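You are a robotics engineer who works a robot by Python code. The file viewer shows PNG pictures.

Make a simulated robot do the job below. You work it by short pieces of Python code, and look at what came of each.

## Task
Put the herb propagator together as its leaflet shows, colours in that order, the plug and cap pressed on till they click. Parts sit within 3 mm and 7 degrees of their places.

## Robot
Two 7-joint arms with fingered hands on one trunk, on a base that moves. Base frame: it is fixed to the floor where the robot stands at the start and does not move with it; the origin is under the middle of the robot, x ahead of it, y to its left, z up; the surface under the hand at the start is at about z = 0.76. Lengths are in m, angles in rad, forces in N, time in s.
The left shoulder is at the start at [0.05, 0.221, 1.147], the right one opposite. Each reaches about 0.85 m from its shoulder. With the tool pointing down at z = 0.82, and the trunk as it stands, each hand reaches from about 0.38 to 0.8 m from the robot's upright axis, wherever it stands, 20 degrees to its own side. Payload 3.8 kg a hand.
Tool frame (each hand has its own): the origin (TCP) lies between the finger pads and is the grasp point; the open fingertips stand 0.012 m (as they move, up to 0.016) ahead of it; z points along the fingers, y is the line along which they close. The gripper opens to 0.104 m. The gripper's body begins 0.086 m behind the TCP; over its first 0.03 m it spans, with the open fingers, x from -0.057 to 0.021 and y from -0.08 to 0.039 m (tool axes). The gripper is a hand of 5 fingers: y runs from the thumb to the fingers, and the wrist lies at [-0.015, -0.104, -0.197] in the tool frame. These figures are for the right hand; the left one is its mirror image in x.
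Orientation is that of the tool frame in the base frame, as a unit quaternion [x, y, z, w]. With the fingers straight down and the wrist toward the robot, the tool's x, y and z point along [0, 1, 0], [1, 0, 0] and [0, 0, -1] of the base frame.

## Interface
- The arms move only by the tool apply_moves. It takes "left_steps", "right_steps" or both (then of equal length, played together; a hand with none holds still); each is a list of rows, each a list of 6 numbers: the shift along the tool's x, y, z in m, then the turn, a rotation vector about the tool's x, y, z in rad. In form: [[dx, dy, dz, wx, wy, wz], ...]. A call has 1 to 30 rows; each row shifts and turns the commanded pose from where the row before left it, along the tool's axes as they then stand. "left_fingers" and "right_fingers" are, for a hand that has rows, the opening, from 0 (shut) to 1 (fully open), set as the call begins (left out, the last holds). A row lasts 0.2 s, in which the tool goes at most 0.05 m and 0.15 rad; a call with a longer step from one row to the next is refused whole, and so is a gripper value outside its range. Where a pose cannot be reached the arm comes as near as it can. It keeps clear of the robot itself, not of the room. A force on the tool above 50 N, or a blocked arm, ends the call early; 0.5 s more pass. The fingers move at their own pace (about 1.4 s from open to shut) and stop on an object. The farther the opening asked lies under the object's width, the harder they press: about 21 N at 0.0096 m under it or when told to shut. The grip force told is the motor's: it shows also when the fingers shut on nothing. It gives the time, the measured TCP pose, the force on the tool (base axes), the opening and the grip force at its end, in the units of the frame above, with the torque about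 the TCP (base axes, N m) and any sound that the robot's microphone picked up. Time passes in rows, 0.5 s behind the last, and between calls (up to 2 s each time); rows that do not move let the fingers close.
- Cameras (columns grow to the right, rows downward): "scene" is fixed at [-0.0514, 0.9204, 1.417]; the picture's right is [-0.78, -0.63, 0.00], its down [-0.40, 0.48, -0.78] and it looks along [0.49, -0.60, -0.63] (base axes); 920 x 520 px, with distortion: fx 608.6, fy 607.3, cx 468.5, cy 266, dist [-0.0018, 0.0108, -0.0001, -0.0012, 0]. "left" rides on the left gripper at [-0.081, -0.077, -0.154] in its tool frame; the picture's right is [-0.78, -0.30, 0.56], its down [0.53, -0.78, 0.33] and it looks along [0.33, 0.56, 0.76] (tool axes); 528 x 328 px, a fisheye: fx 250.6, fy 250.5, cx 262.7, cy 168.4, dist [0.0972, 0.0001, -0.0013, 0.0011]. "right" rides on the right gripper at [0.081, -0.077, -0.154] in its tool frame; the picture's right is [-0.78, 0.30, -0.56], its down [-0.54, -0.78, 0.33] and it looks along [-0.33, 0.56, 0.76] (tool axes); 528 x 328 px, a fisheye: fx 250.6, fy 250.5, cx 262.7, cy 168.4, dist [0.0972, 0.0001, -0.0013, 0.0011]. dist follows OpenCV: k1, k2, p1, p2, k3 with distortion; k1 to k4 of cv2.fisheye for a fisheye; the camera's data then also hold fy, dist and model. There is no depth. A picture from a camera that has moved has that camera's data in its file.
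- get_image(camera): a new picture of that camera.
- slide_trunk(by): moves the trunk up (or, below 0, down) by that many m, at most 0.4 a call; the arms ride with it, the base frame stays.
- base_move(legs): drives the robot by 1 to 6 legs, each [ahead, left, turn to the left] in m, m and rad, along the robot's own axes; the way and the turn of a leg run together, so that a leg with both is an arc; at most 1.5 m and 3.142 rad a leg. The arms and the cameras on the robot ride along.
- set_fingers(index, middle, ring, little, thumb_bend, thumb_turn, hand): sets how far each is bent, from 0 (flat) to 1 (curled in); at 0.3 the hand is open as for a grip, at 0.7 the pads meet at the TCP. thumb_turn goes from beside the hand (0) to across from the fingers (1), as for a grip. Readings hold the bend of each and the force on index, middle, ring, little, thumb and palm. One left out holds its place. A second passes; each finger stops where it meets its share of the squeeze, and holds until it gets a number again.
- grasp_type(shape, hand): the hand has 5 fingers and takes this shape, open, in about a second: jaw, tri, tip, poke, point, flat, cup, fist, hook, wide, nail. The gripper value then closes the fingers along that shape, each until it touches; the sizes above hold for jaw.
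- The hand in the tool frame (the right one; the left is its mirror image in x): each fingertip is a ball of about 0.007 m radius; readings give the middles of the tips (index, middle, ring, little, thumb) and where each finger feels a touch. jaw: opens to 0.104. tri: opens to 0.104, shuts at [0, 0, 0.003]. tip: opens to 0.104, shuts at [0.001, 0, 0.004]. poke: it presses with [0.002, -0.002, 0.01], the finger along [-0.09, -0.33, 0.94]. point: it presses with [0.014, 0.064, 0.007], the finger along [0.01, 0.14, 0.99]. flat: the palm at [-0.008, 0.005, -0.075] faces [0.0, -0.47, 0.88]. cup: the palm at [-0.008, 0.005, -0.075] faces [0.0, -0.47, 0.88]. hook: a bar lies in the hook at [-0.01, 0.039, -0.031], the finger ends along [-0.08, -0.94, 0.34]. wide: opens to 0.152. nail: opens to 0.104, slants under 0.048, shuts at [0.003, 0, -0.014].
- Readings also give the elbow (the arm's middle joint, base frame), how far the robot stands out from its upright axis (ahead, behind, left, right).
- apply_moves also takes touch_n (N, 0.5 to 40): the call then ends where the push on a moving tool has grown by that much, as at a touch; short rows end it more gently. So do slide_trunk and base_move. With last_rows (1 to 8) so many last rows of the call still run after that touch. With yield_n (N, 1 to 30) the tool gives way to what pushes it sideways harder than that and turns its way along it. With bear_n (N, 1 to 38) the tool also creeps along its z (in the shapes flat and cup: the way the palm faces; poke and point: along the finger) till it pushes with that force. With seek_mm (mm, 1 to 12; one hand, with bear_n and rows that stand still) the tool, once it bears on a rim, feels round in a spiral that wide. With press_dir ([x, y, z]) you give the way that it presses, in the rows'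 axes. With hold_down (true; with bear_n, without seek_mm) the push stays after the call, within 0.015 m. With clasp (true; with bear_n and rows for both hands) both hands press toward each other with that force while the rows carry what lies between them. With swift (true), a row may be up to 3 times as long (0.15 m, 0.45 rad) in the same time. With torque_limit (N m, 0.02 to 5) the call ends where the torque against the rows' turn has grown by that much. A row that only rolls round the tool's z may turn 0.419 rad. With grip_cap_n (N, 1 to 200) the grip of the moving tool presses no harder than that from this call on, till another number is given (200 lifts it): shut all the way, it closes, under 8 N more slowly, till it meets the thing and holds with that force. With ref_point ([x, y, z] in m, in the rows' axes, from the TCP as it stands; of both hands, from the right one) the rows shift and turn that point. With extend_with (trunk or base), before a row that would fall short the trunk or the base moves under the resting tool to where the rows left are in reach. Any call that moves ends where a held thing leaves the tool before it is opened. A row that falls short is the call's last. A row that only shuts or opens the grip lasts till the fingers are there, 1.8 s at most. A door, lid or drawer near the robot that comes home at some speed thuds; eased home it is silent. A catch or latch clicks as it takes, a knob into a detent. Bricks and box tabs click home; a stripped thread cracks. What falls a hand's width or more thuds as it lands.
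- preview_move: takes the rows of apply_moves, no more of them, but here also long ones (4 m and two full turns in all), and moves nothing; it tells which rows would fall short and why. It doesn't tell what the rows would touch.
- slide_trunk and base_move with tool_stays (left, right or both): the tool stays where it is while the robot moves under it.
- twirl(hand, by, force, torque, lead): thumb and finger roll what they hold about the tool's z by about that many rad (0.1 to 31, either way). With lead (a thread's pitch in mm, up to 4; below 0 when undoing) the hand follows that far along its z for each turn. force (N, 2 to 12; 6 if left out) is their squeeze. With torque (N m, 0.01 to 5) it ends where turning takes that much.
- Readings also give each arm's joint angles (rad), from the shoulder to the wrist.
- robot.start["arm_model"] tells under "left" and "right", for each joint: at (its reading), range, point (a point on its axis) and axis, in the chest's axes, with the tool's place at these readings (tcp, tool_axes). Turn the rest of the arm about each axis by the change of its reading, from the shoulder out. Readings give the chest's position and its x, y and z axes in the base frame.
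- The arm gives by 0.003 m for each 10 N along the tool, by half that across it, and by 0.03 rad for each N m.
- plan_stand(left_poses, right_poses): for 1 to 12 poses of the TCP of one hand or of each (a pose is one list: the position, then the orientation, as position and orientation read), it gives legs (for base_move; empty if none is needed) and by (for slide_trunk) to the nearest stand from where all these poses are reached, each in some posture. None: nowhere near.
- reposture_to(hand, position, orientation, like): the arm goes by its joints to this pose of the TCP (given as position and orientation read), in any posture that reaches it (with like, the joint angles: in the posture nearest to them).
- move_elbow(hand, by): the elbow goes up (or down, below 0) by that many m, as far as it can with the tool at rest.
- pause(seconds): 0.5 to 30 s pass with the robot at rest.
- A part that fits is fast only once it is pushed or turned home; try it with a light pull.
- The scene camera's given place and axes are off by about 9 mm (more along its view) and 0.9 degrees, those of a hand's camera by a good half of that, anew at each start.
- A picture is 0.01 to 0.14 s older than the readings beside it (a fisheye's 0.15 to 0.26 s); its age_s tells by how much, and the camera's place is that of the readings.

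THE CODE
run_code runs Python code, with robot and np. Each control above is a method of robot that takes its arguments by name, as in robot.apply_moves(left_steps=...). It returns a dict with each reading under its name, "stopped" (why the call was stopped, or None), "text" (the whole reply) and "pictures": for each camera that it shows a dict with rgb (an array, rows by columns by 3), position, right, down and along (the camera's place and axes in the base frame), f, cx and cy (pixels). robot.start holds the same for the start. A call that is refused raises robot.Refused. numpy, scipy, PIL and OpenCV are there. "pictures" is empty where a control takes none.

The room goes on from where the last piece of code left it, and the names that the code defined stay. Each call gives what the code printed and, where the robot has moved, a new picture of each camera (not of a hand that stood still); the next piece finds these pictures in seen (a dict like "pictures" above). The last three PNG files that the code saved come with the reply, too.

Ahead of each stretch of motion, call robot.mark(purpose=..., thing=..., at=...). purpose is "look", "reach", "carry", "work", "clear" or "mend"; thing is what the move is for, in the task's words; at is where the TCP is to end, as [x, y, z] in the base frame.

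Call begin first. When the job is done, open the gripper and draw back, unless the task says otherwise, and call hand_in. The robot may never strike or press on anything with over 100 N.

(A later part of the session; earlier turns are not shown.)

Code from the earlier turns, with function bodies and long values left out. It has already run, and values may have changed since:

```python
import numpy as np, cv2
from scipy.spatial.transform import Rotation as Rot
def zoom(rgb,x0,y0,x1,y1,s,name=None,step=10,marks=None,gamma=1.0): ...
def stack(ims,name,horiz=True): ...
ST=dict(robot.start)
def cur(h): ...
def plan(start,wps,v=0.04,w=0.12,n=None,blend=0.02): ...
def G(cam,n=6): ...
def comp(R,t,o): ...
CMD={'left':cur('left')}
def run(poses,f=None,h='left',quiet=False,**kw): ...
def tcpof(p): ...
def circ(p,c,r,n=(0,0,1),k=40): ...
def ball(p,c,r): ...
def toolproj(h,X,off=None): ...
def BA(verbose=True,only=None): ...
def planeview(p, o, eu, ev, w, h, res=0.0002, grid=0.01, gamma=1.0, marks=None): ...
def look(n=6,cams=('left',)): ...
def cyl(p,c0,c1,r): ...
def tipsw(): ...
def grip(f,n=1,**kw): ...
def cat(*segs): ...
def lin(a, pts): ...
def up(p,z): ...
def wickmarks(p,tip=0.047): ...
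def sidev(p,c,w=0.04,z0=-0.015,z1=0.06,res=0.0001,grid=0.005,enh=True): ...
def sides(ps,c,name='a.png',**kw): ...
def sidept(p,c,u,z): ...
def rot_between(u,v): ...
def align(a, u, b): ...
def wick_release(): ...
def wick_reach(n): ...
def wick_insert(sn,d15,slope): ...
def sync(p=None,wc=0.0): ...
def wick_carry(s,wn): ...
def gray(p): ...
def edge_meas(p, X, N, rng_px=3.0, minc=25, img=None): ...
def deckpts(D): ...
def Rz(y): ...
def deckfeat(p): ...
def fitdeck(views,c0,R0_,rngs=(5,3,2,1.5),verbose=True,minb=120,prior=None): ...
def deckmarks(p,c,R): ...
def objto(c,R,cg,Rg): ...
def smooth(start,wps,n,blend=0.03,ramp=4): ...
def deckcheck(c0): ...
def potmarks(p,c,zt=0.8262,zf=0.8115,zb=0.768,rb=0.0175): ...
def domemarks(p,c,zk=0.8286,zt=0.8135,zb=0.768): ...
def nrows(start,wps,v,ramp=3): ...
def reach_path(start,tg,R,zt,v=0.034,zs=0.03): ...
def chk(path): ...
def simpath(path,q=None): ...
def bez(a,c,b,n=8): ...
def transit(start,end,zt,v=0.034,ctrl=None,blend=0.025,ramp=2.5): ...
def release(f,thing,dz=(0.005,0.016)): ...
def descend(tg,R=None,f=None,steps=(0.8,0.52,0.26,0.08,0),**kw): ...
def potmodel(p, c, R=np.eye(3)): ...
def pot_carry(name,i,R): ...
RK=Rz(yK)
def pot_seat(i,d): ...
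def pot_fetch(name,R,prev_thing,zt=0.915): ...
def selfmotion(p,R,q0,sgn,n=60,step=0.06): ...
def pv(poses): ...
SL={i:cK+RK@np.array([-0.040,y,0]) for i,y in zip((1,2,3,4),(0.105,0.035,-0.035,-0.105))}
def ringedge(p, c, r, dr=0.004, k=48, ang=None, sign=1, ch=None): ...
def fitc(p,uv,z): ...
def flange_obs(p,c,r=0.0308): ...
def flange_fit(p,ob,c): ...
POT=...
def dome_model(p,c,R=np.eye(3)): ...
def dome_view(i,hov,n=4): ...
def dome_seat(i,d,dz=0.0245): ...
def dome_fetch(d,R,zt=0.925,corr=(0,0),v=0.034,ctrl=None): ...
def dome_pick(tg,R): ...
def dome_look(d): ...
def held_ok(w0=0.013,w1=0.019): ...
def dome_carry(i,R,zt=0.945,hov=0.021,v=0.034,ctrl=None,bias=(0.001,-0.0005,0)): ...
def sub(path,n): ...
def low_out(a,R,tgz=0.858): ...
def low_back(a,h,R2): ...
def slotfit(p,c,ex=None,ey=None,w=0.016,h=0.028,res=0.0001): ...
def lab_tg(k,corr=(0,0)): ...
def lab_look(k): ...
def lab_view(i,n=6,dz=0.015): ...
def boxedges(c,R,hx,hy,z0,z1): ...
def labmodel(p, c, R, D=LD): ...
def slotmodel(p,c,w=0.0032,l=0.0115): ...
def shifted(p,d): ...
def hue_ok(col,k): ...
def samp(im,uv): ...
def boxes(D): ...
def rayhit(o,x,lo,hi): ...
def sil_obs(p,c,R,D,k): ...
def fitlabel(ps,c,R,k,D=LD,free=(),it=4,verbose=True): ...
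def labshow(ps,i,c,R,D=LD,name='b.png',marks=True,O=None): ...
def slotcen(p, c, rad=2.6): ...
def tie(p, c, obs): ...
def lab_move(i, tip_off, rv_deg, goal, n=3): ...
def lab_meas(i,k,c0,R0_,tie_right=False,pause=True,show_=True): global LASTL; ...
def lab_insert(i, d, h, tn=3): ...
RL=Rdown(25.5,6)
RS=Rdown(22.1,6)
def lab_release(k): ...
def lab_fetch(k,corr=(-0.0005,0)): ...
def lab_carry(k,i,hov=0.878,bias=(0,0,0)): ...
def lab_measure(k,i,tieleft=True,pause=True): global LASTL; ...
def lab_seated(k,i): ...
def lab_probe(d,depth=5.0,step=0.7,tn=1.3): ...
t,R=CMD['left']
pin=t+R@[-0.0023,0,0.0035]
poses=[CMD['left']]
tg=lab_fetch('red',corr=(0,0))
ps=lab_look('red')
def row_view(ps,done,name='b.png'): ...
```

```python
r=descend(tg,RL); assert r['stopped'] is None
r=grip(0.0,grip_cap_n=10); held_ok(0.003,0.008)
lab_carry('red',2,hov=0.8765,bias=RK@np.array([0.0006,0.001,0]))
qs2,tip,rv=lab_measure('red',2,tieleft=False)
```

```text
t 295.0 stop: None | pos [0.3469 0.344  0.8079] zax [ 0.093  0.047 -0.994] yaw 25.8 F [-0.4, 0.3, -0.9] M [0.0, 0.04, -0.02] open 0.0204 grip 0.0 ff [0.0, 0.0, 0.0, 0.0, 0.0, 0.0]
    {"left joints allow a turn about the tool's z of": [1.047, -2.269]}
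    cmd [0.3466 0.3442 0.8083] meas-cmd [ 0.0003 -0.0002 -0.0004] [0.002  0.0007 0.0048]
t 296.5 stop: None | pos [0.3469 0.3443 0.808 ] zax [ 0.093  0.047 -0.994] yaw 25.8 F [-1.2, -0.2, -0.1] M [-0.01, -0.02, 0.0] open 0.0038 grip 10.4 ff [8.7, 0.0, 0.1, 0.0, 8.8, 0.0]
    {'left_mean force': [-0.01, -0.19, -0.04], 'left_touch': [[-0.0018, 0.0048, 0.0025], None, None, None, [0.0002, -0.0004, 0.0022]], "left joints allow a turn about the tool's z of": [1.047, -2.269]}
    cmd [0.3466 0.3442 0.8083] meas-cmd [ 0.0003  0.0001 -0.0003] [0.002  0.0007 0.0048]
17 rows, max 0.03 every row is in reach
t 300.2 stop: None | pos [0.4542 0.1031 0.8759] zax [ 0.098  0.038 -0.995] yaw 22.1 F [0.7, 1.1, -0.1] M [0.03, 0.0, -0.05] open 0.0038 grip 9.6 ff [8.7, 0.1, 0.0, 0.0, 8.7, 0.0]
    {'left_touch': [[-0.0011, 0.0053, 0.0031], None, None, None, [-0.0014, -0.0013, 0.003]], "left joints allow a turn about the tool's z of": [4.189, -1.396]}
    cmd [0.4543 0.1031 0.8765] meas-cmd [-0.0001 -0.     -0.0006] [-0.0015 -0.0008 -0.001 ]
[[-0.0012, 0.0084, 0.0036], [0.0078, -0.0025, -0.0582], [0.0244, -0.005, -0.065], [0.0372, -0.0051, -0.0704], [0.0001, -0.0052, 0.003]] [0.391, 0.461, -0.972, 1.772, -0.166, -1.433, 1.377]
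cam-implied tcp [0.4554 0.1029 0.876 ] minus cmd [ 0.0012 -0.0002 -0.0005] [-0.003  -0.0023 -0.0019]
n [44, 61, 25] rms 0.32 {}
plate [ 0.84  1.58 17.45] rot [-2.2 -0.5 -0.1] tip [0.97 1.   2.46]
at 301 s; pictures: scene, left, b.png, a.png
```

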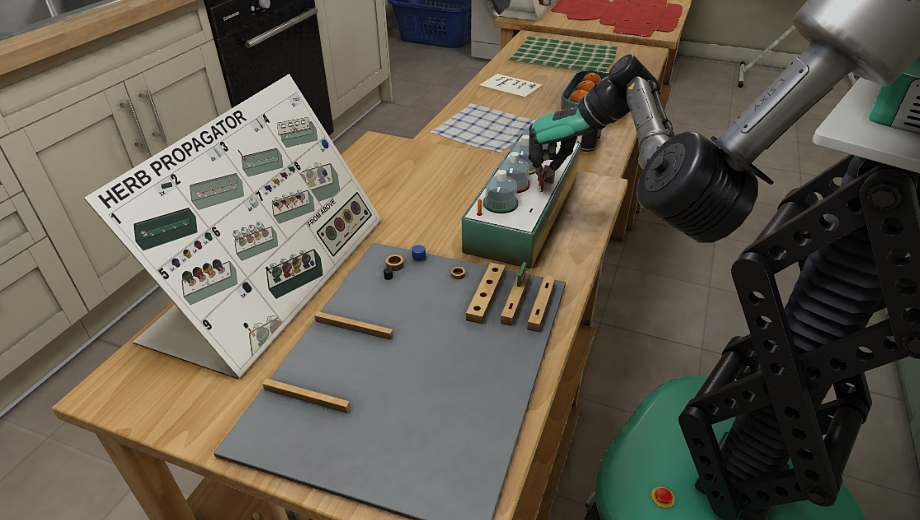

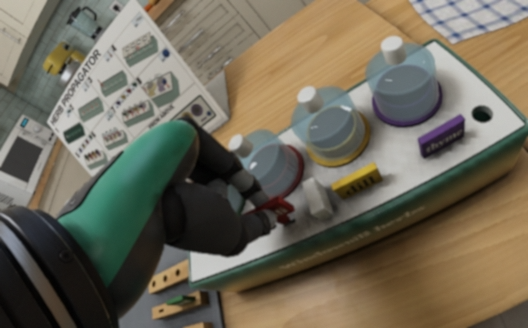

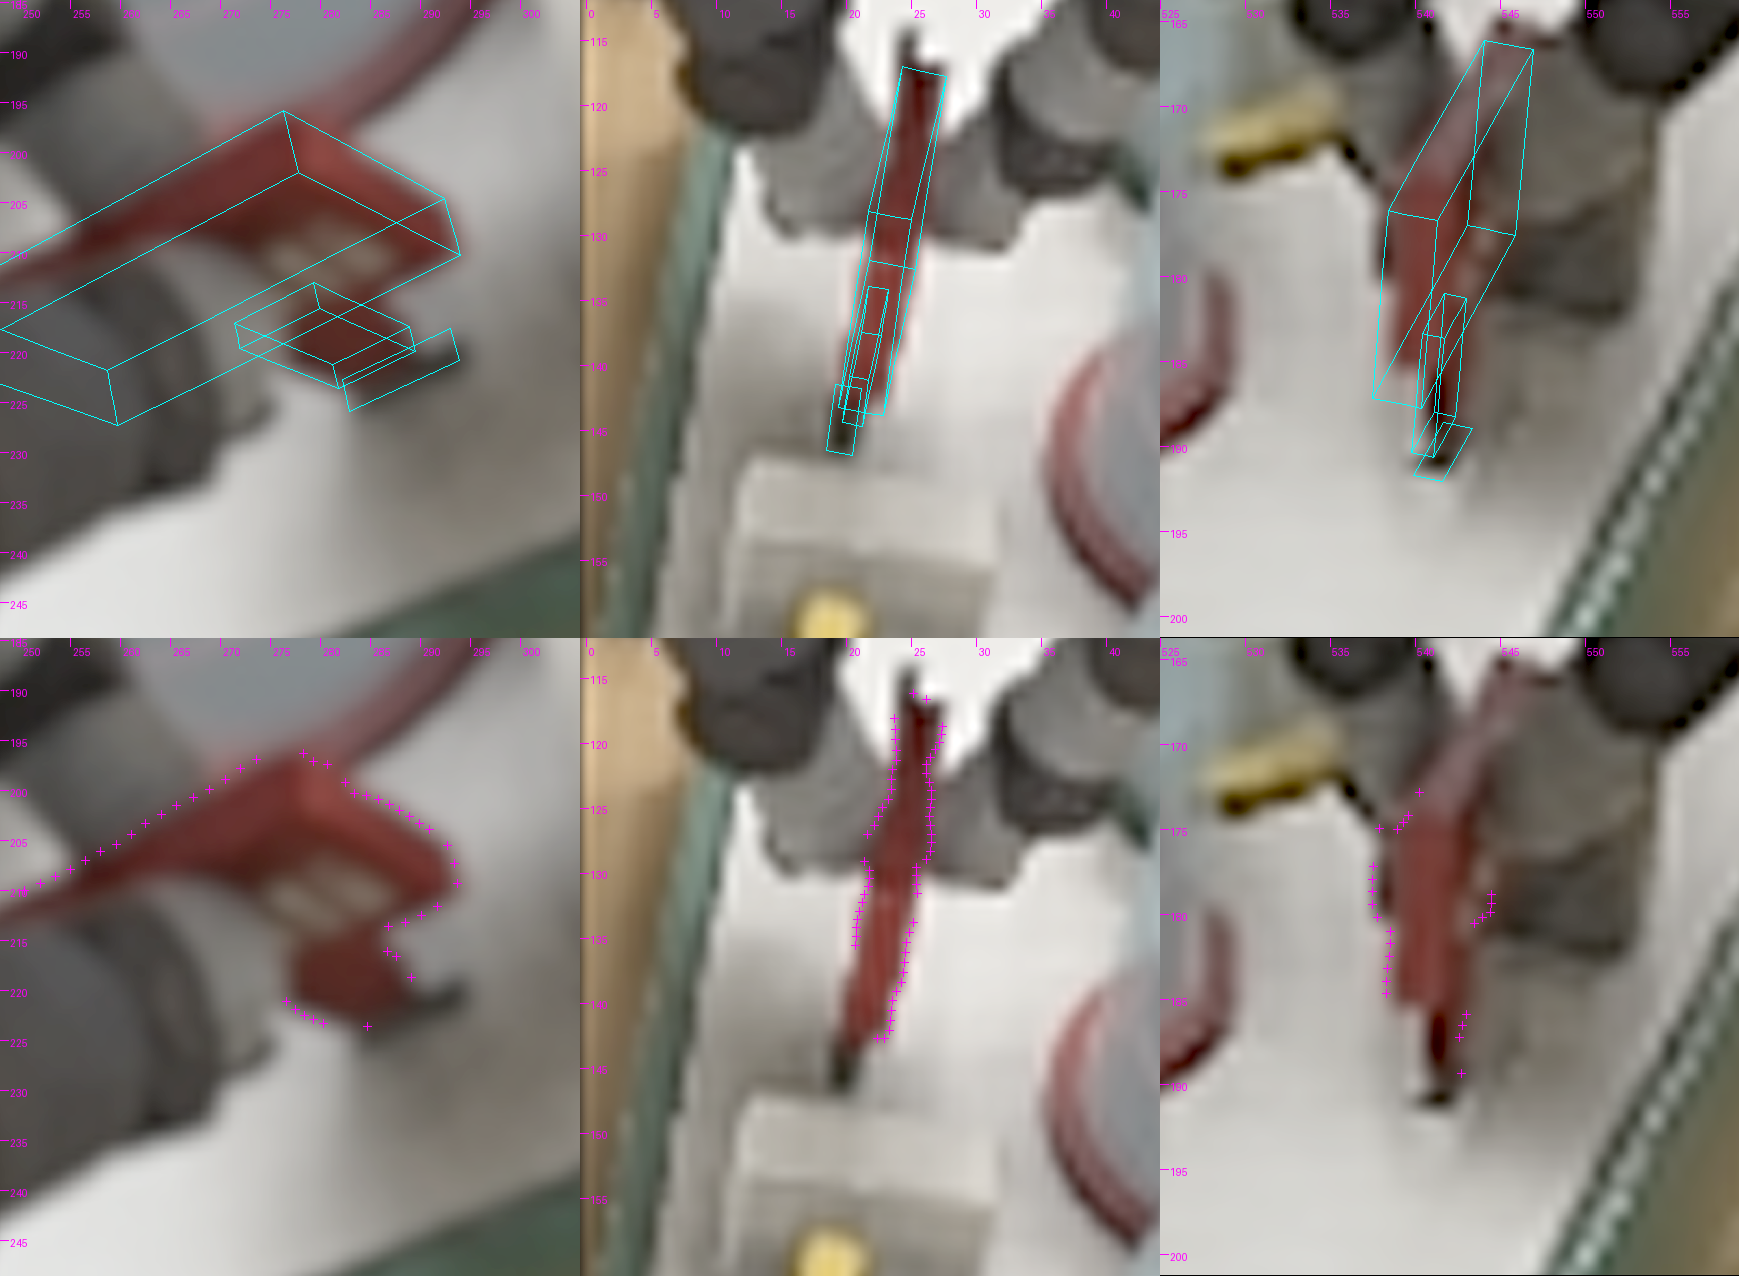

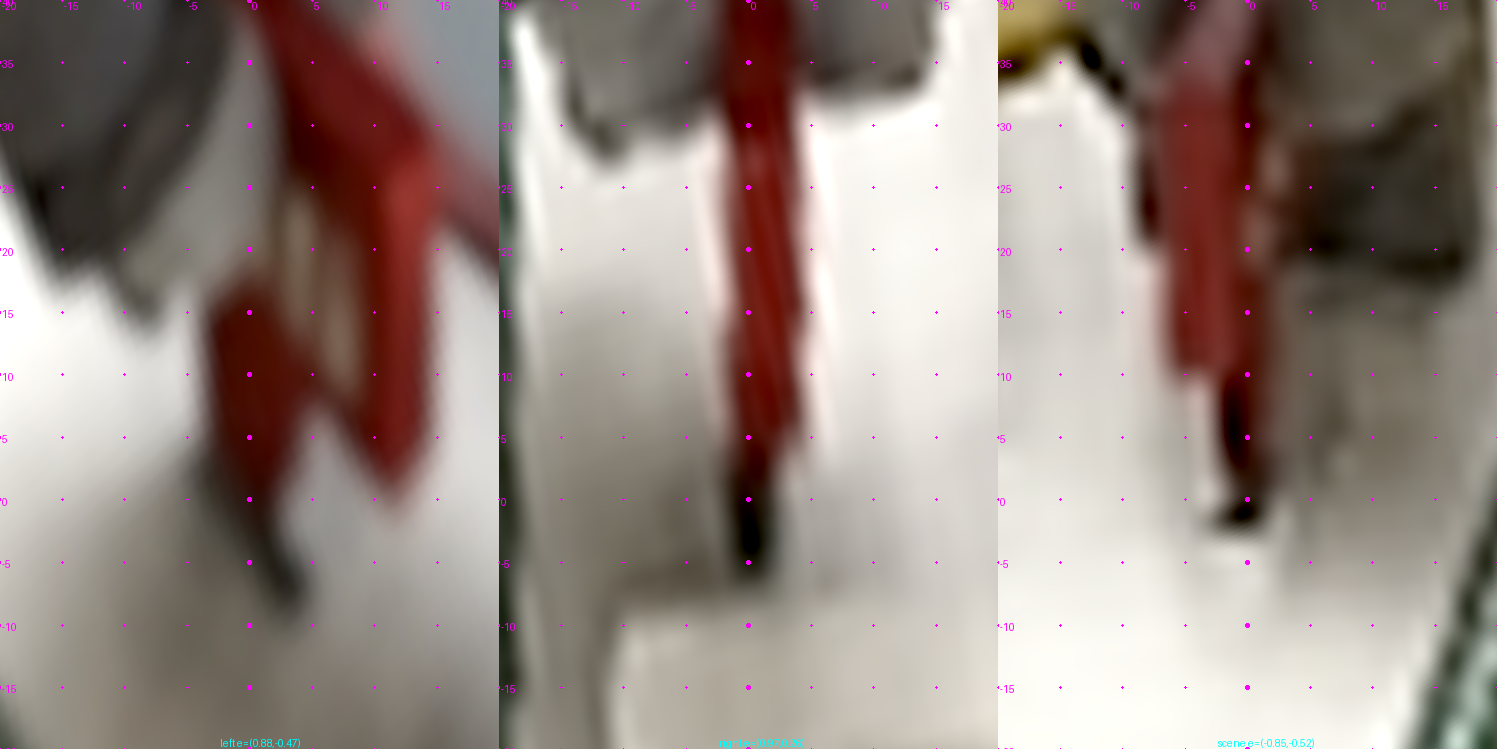

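```python
def lab_probe(d,zs,tn=1.3):
    t1=CMD['left'][0]+RK@np.array([d[0],d[1],-0.5])*1e-3; z0=cur('left')[0][2]
    r=run(lin(CMD['left'],[t1]+[t1-[0,0,x*1e-3] for x in zs]),touch_n=tn)
    print('sank %.1f mm'%((z0-cur('left')[0][2])*1e3)); return r
r=lab_probe((-0.45,-1.4),(1.0,2.0,2.8,3.5,4.2,4.9,5.6,6.4,7.5,9,11,13.5,16,18))
if r['stopped'] is None:
    r=run(lin(CMD['left'],[CMD['left'][0]-[0,0,x] for x in (0.0013,0.0025,0.0035)]),touch_n=2.5)
    ps=lab_seated('red',2)
else:
    qs2,tip,rv=lab_measure('red',2,tieleft=False); print(ST['left_mean force'])
```

```text
t 304.1 stop: None | pos [0.4548 0.103  0.8587] zax [ 0.099  0.037 -0.994] yaw 22.1 F [-0.3, 1.0, 0.4] M [-0.01, -0.02, 0.0] open 0.0027 grip 10.2 ff [8.7, 0.0, 0.1, 0.0, 8.3, 0.0]
    {'left_touch': [[-0.0008, 0.0036, 0.0032], None, None, None, [-0.0009, -0.0024, 0.0034]], "left joints allow a turn about the tool's z of": [4.189, -2.269]}
    cmd [0.4543 0.1016 0.858 ] meas-cmd [0.0005 0.0014 0.0007] [-0.0026 -0.0025 -0.0011]
sank 17.3 mm
t 305.3 stop: stopped in row 3 (left hand): the force on the tool changed by as much as was asked; the commanded pose now lies on the row's line, as far along as the tool got | pos [0.4558 0.1027 0.8568] zax [ 0.1    0.041 -0.994] yaw 22.0 F [0.0, 0.2, 1.5] M [0.0, 0.01, 0.0] open 0.0024 grip 10.4 ff [8.9, 0.0, 0.1, 0.0, 8.8, 0.1]
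    {'left_touch': [[-0.0007, 0.0043, 0.0032], None, None, None, [-0.0005, -0.0013, 0.0032]], "left joints allow a turn about the tool's z of": [4.189, -2.269], 'stopped in row 3 (left hand)': "the force on the tool changed by as much as was asked; the commanded pose now lies on the row's line, as far along as the tool got"}
    cmd [0.4558 0.1027 0.8568] meas-cmd [0. 0. 0.] [0. 0. 0.]
cam-implied tcp [0.4551 0.1032 0.8574] minus cmd [-0.0007  0.0005  0.0006] [-0.0021  0.0001  0.0007]
at 305 s; pictures: scene, left, b.png
```

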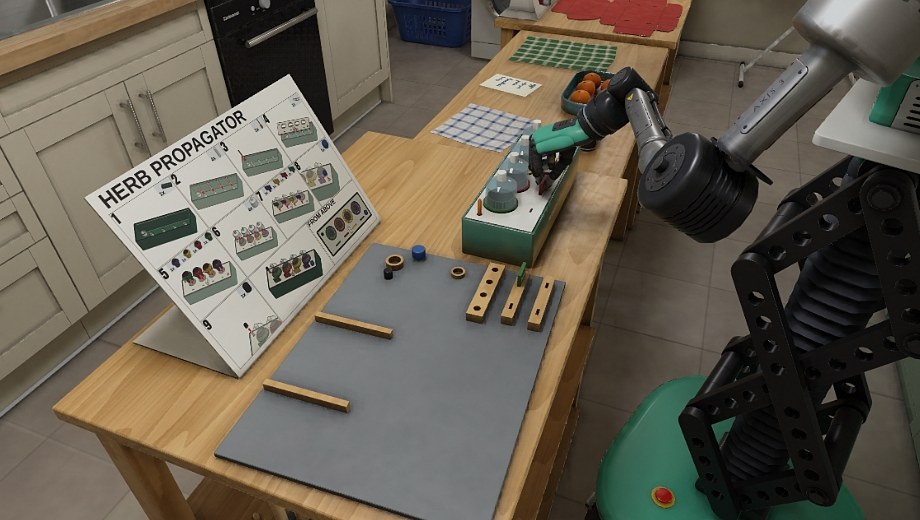

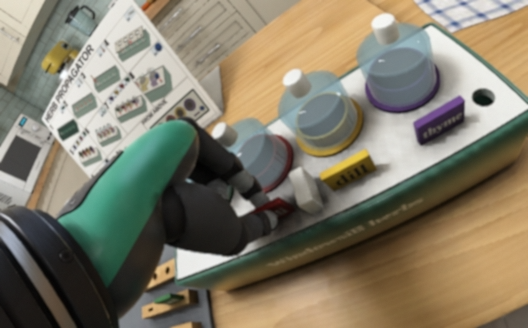

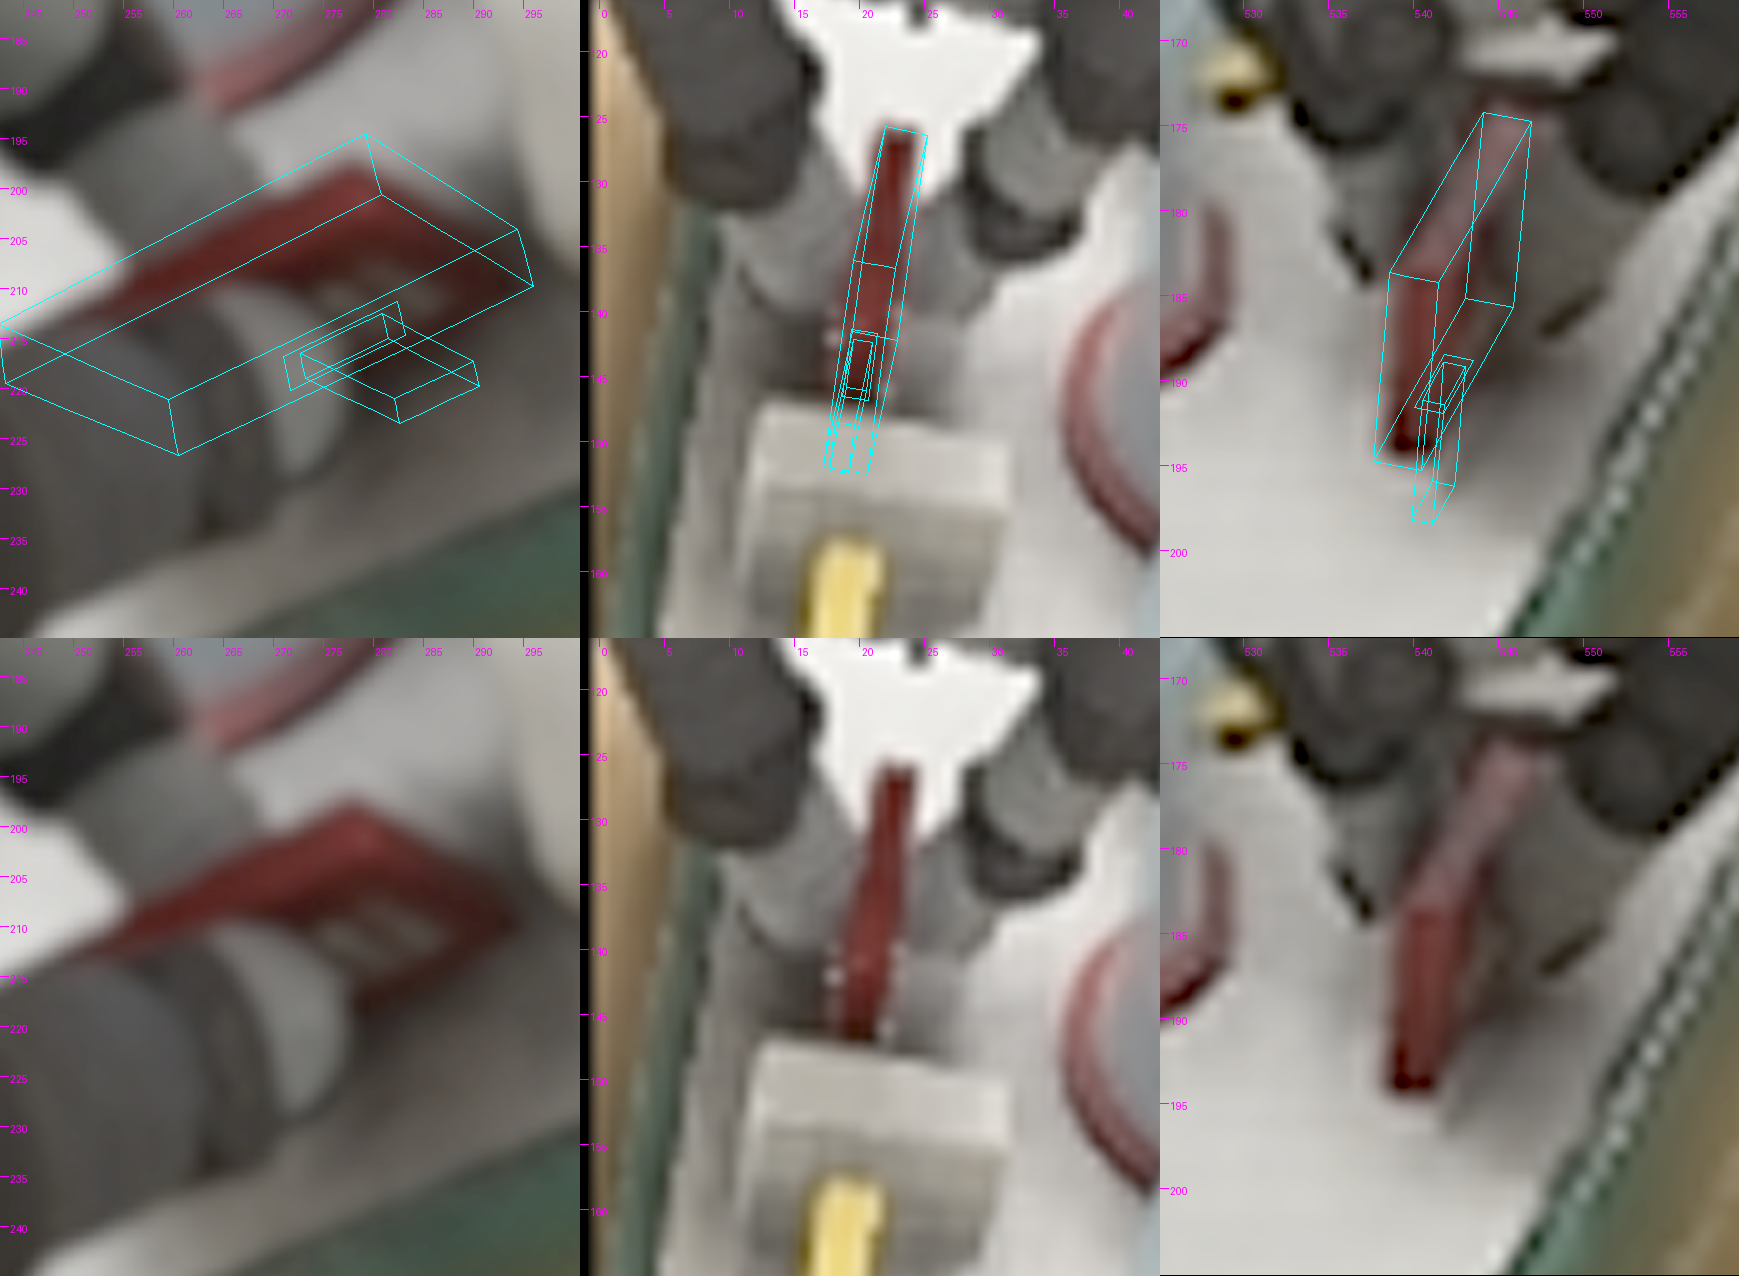

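```python
lab_release('red')
tg=lab_fetch('green',corr=(0,0))
ps=lab_look('green'); PGreen=ps
_=row_view(ps,(2,3,4))
```

```text
t 307.2 stop: None | pos [0.4543 0.1015 0.8812] zax [ 0.1    0.041 -0.994] yaw 22.0 F [-0.3, 0.5, -0.2] M [-0.02, 0.01, 0.0] open 0.0077 grip 0.0 ff [0.0, 0.1, 0.0, 0.0, 0.0, 0.0]
    {"left joints allow a turn about the tool's z of": [4.189, -1.396]}
    cmd [0.4548 0.1024 0.8808] meas-cmd [-0.0005 -0.0009  0.0004] [0. 0. 0.]
11 rows, max 0.031 every row is in reach
t 309.9 stop: None | pos [0.3685 0.2843 0.8356] zax [ 0.094  0.044 -0.995] yaw 25.5 F [0.0, -0.7, -1.5] M [-0.02, 0.02, 0.0] open 0.0187 grip 0.1 ff [0.1, 0.1, 0.0, 0.1, 0.1, 0.0]
    {"left joints allow a turn about the tool's z of": [1.047, -2.269]}
    cmd [0.3702 0.2839 0.836 ] meas-cmd [-0.0017  0.0004 -0.0004] [-0.0006  0.0002  0.0002]
[0.038, 1.026, -0.833, 2.012, -0.124, -1.141, 1.621]
cam-implied tcp [0.3692 0.2836 0.8365] minus cmd [-0.     -0.0004  0.0005] [-0.0007  0.0001  0.0005]
at 310 s; pictures: scene, left, a.png, b.png
```

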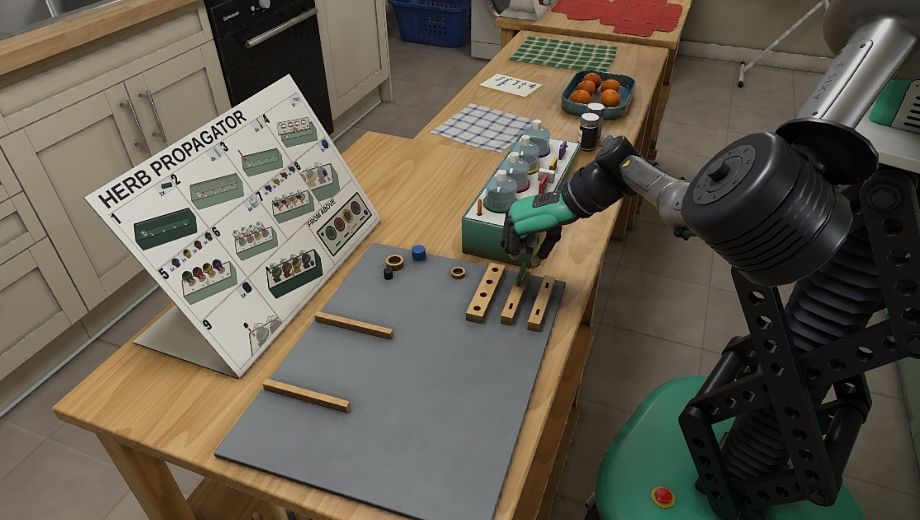

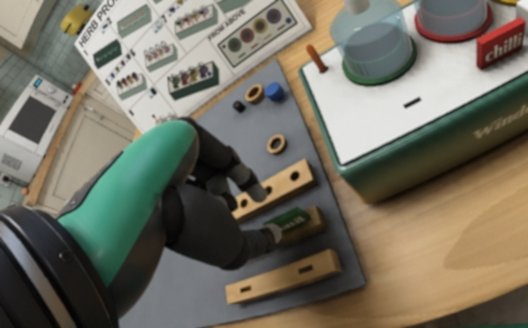

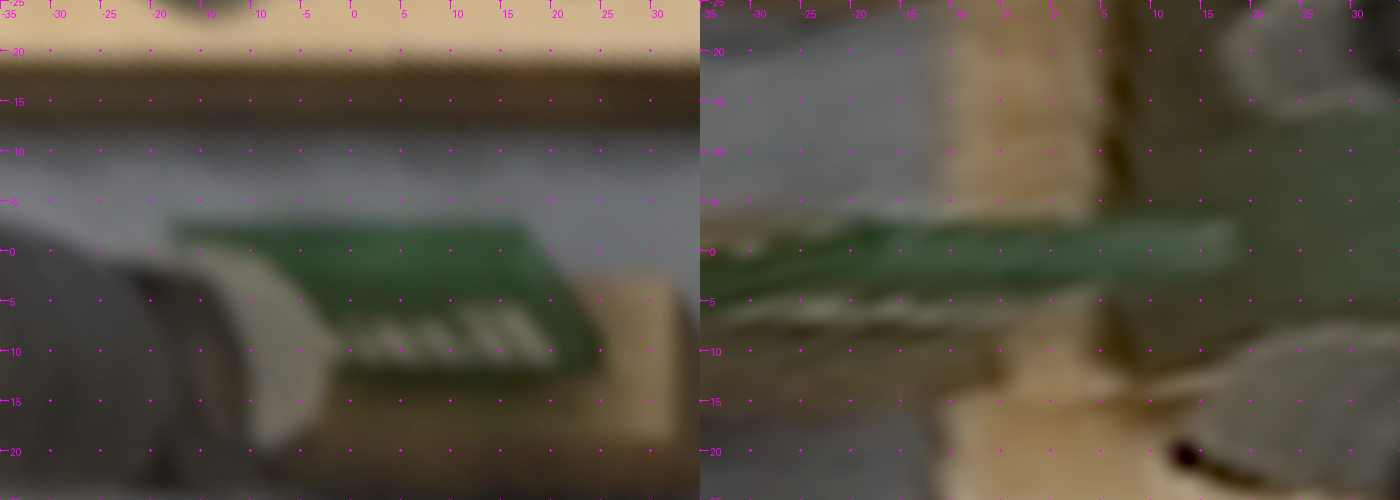

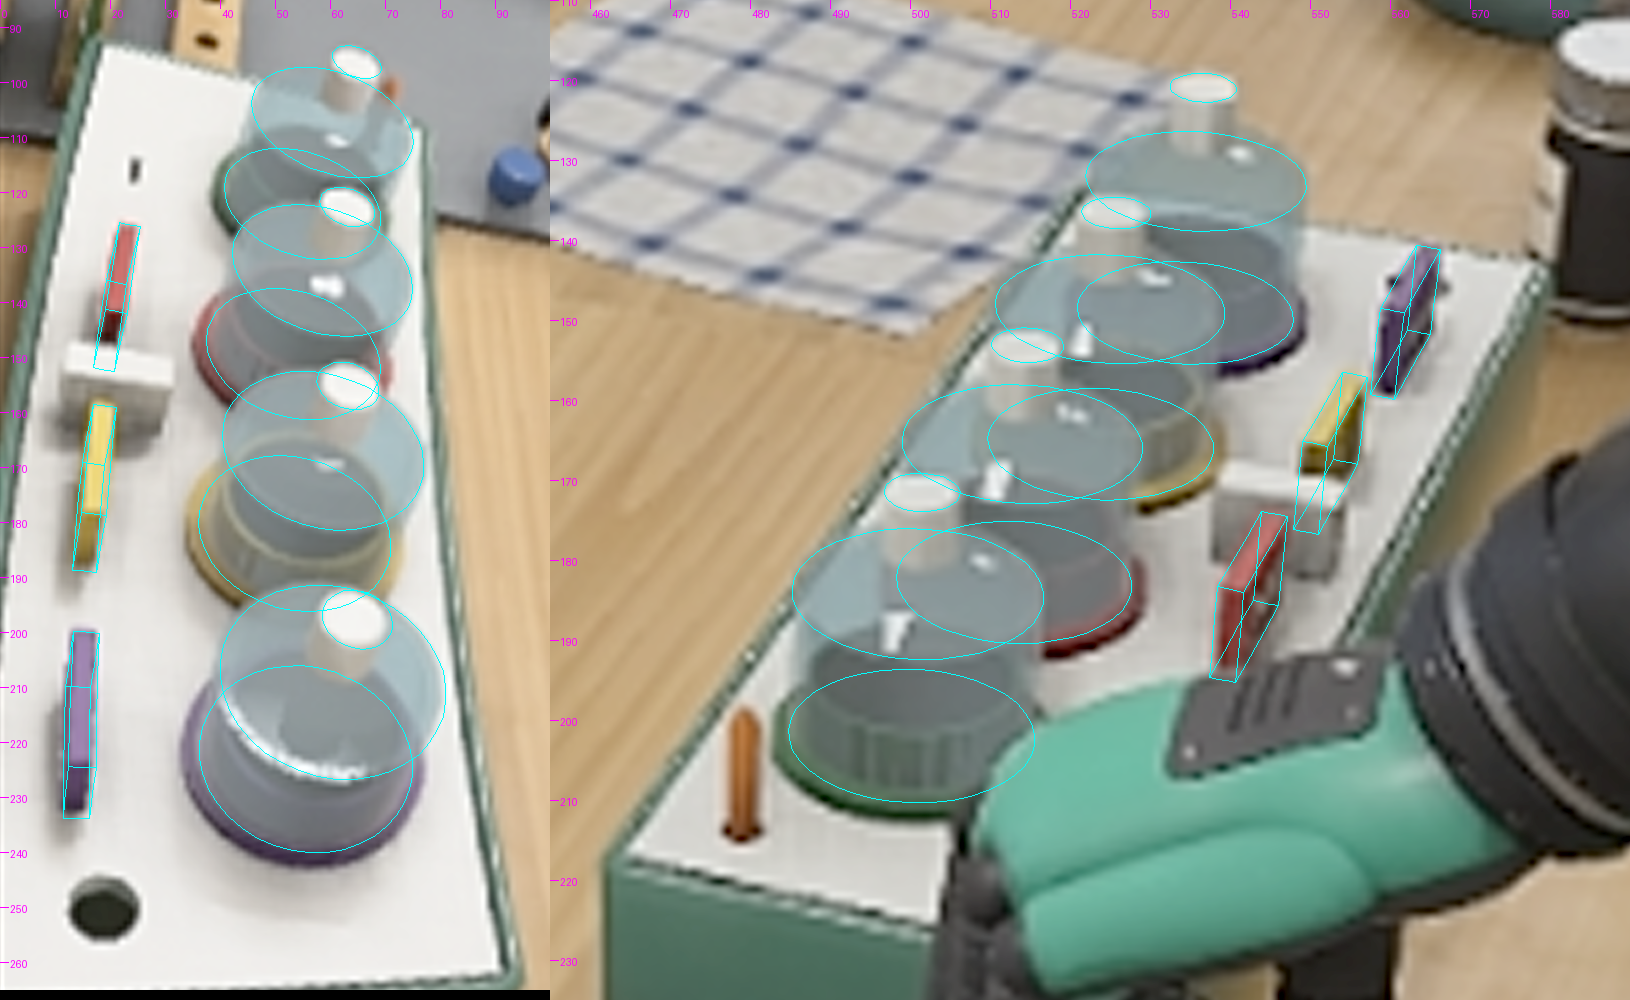

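```python
r=descend(tg,RL); assert r['stopped'] is None
r=grip(0.0,grip_cap_n=10); held_ok(0.003,0.008)
sync(wc=0.6); p0,R0_=CMD['left']
tc=np.array([x for x in ST['left_touch'] if x is not None]).mean(0); tc[0]=-0.001
h=up(SL[1],0.8765)-(RS@tc)*[1,1,0]-RK[:,0]*0.0005
wps=[(up(p0,0.895),R0_),(up(h,0.895),RS),(h,RS)]
path=smooth(CMD['left'],wps,min(30,nrows(CMD['left'],wps,0.026,4)),0.018,ramp=4); assert chk(path)
robot.mark(purpose='carry',thing='green label',at=up(h,0.856).tolist())
run(path); print(ST['left_fingertips'],ST['left_joint angles'])
qs1,tip,rv=lab_measure('green',1,tieleft=False)
```

```text
t 311.2 stop: None | pos [0.3714 0.2828 0.8075] zax [ 0.094  0.044 -0.995] yaw 25.5 F [-0.8, -0.5, 0.1] M [-0.02, 0.02, 0.01] open 0.0187 grip 0.0 ff [0.1, 0.0, 0.0, 0.0, 0.0, 0.0]
    {"left joints allow a turn about the tool's z of": [1.047, -3.142]}
    cmd [0.3702 0.2839 0.8083] meas-cmd [ 0.0012 -0.0011 -0.0008] [-0.0006  0.0002  0.0002]
t 312.3 stop: None | pos [0.3711 0.2842 0.8076] zax [ 0.094  0.044 -0.995] yaw 25.5 F [1.3, -0.3, -0.3] M [0.02, -0.01, 0.0] open 0.0 grip 9.5 ff [10.7, 0.0, 0.0, 0.0, 9.3, 0.0]
    {'left_mean force': [0.06, -0.32, 0.35], 'left_touch': [[-0.0007, -0.0003, 0.0037], None, None, None, [0.0001, -0.0054, 0.0029]], "left joints allow a turn about the tool's z of": [1.047, -3.142]}
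    cmd [0.3702 0.2839 0.8083] meas-cmd [ 0.0009  0.0003 -0.0007] [-0.0006  0.0002  0.0002]
13 rows, max 0.026 every row is in reach
t 315.3 stop: None | pos [0.4375 0.1702 0.8757] zax [ 0.095  0.045 -0.994] yaw 22.3 F [0.2, -0.4, -0.5] M [-0.03, 0.05, 0.0] open 0.0024 grip 10.0 ff [9.6, 0.0, 0.0, 0.0, 9.6, 0.0]
    {'left_touch': [[-0.0022, 0.0029, 0.0034], None, None, None, [-0.0011, -0.0029, 0.0031]], "left joints allow a turn about the tool's z of": [4.363, -1.571]}
    cmd [0.437  0.1709 0.8765] meas-cmd [ 0.0005 -0.0007 -0.0008] [0.005  0.0018 0.0038]
[[-0.0033, 0.0068, 0.0043], [0.0091, -0.0017, -0.0581], [0.0252, -0.0053, -0.0666], [0.0371, -0.0052, -0.0706], [-0.0001, -0.0083, 0.001]] [0.3, 0.668, -0.901, 1.911, -0.101, -1.372, 1.377]
cam-implied tcp [0.4361 0.1719 0.8767] minus cmd [-0.0009  0.001   0.0002] [0.0041 0.0024 0.0042]
n [48, 73, 38] rms 0.33 {}
plate [ 0.71  1.11 20.33] rot [-3.4  1.8 -3.5] tip [0.22 0.25 5.36]
at 316 s; pictures: scene, left, b.png, a.png
```

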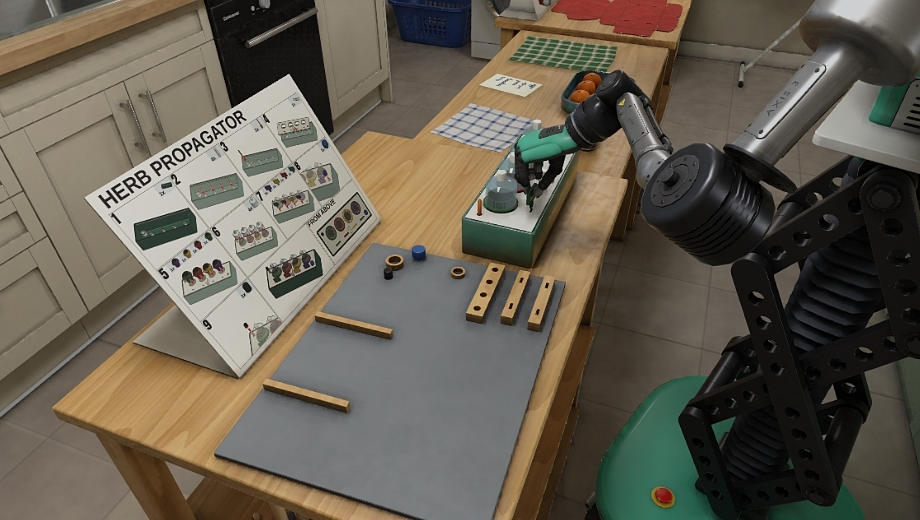

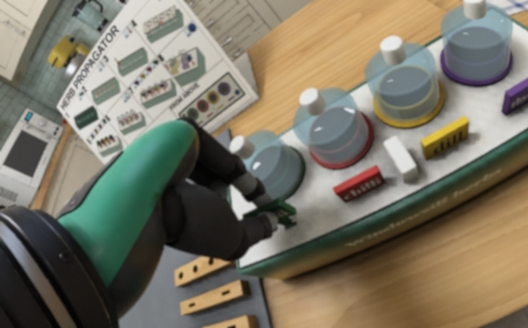

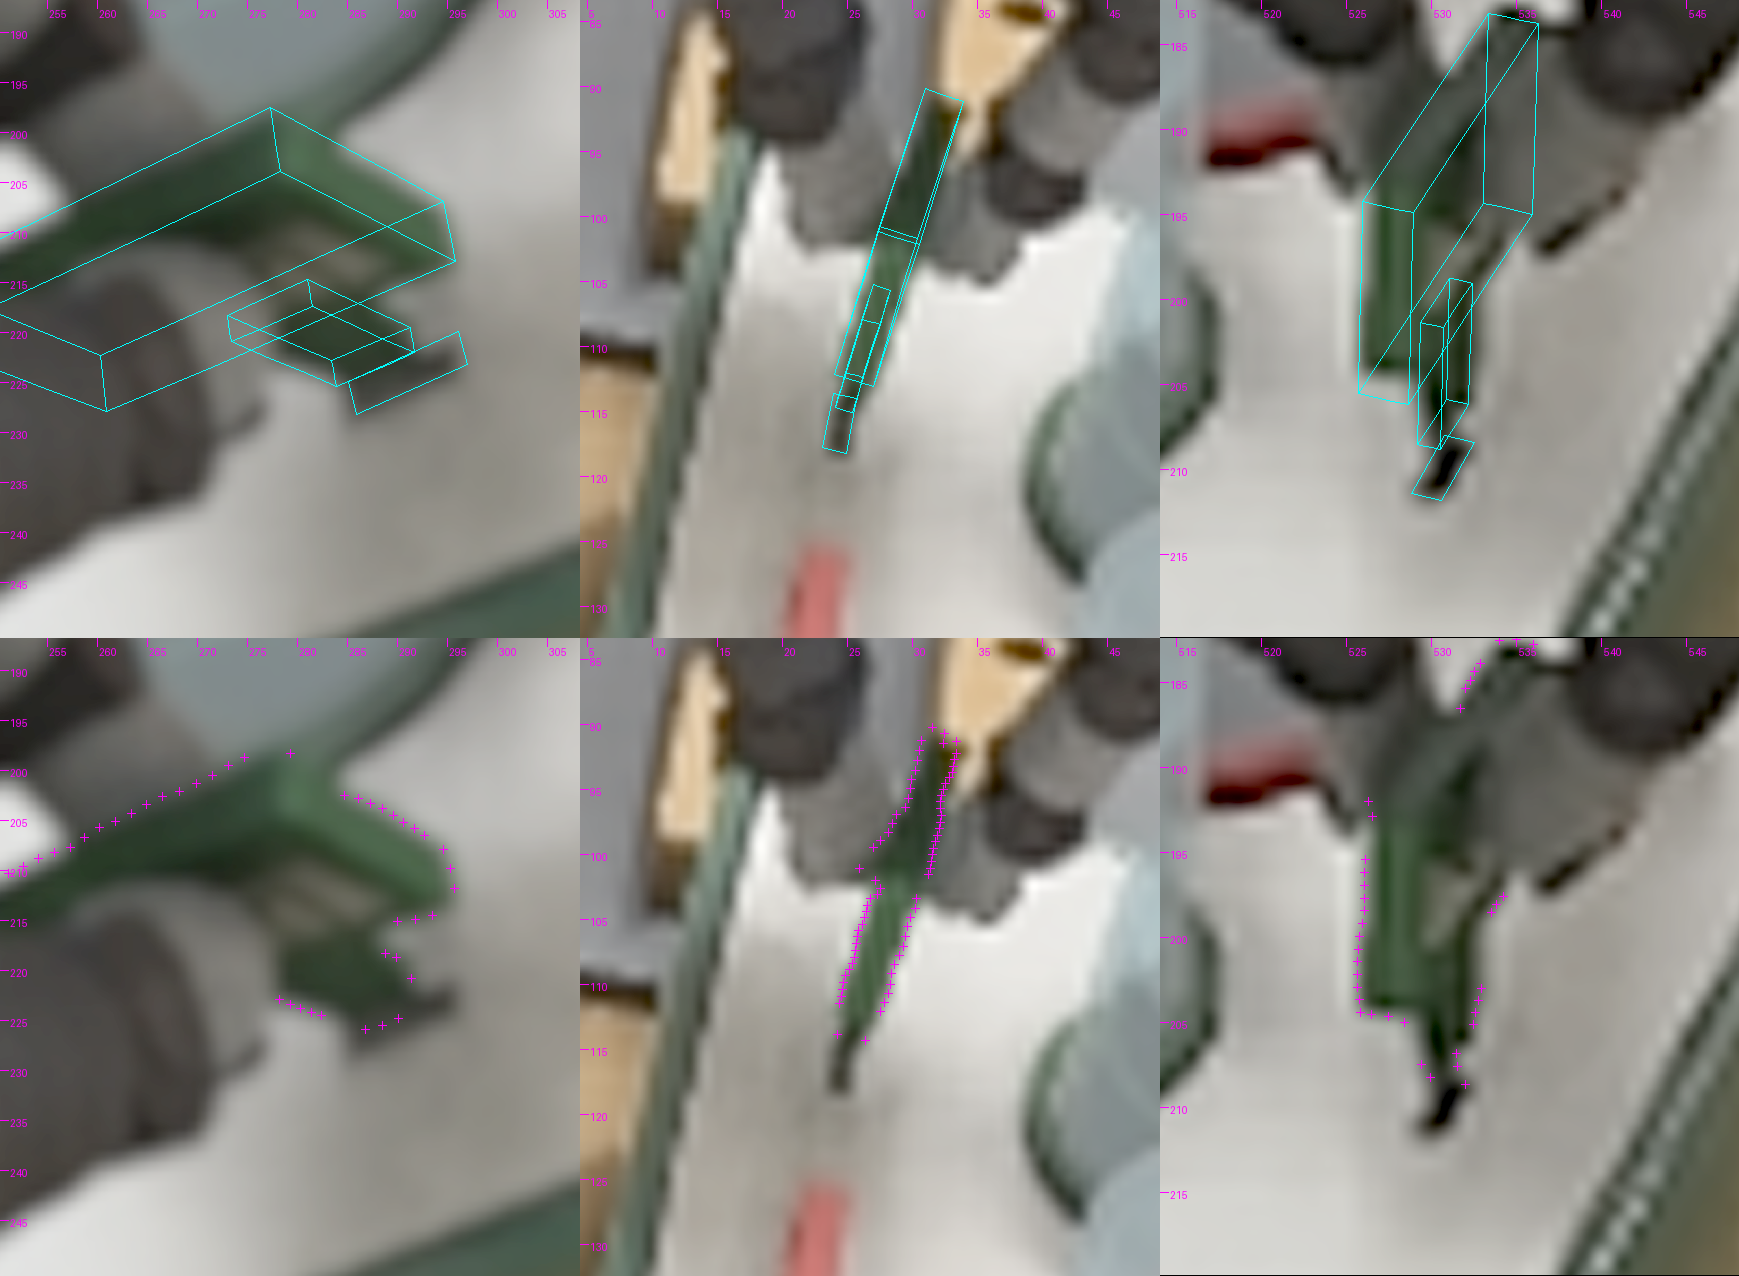

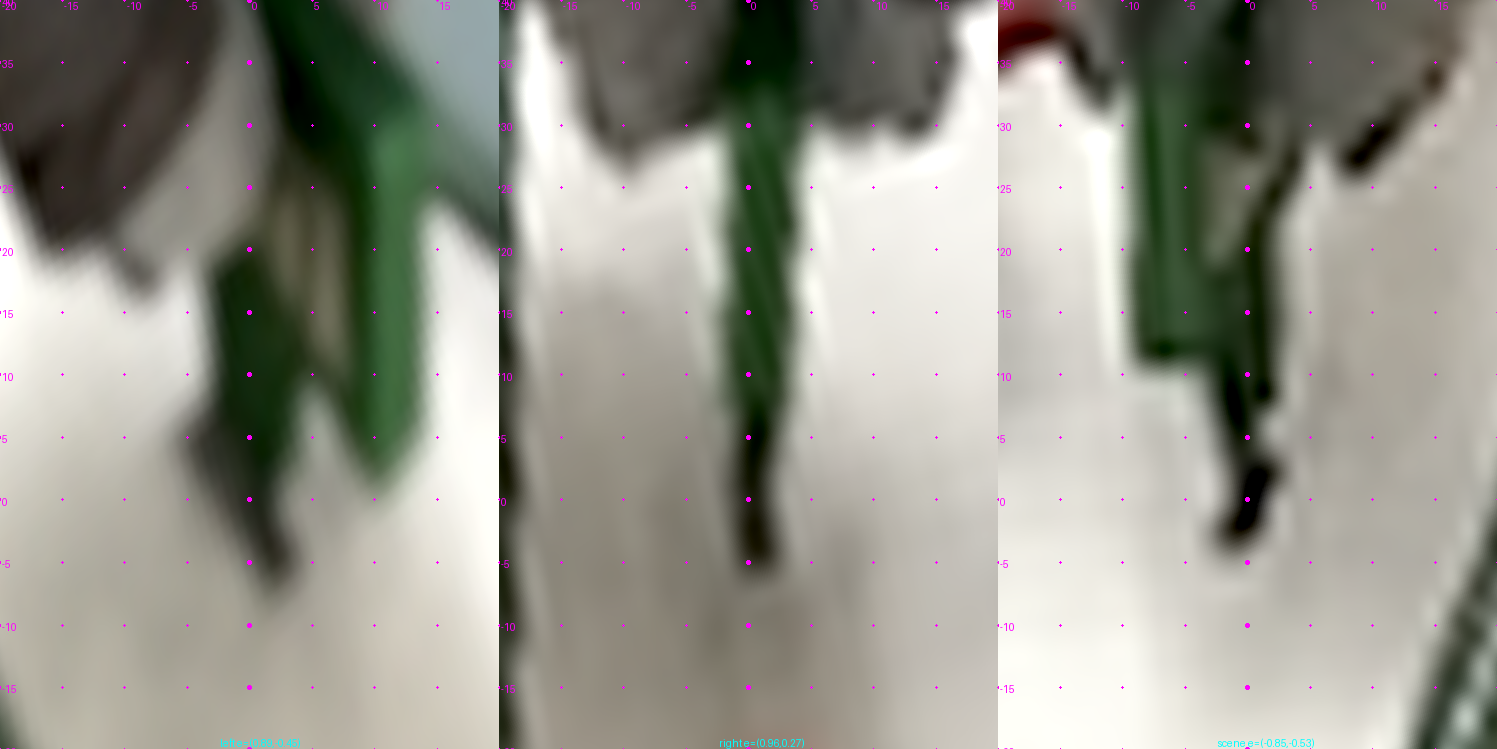

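```python
tgt=lab_move(1,(0.2,0.7,5.0),(0,0,3.0),(-0.15,0,3.5))
mid=plan(CMD['left'],[tgt],n=2)
z0=cur('left')[0][2]
r=run(mid+[(tgt[0]-[0,0,x*1e-3],tgt[1]) for x in (0.9,1.7,2.4,3.1,3.8,4.5,5.2,6.0,7.2,9,11,13.5,15.5,17.2)],touch_n=1.3)
print('sank %.1f mm'%((z0-cur('left')[0][2])*1e3))
if r['stopped'] is None:
    r=run(lin(CMD['left'],[CMD['left'][0]-[0,0,x] for x in (0.0013,0.0025,0.0035)]),touch_n=2.5)
    ps=lab_seated('green',1)
else:
    qs1,tip,rv=lab_measure('green',1,tieleft=False); print(ST['left_mean force'])
```

```text
t 318.2 stop: stopped in row 9 (left hand): the force on the tool changed by as much as was asked; the commanded pose now lies on the row's line, as far along as the tool got | pos [0.4369 0.1691 0.8712] zax [ 0.09   0.049 -0.995] yaw 24.9 F [-0.6, 0.1, 1.0] M [-0.01, 0.0, 0.02] open 0.0015 grip 10.3 ff [9.6, 0.1, 0.1, 0.0, 9.6, 0.1]
    {'left_touch': [[-0.0017, 0.0028, 0.004], None, None, None, [-0.0027, -0.0032, 0.0028]], "left joints allow a turn about the tool's z of": [4.363, -1.571], 'stopped in row 9 (left hand)': "the force on the tool changed by as much as was asked; the commanded pose now lies on the row's line, as far along as the tool got"}
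    cmd [0.4369 0.1691 0.8712] meas-cmd [0. 0. 0.] [0. 0. 0.]
sank 4.5 mm
cam-implied tcp [0.4371 0.1689 0.8722] minus cmd [ 0.0002 -0.0002  0.001 ] [-0.0017  0.0007  0.0002]
n [47, 64, 45] rms 0.34 {}
plate [ 0.62 -2.38 15.61] rot [-3.   1.5 -0.1] tip [ 0.22 -3.17  0.63]
[-0.4, 0.0, 1.34]
at 319 s; pictures: scene, left, b.png, a.png
```

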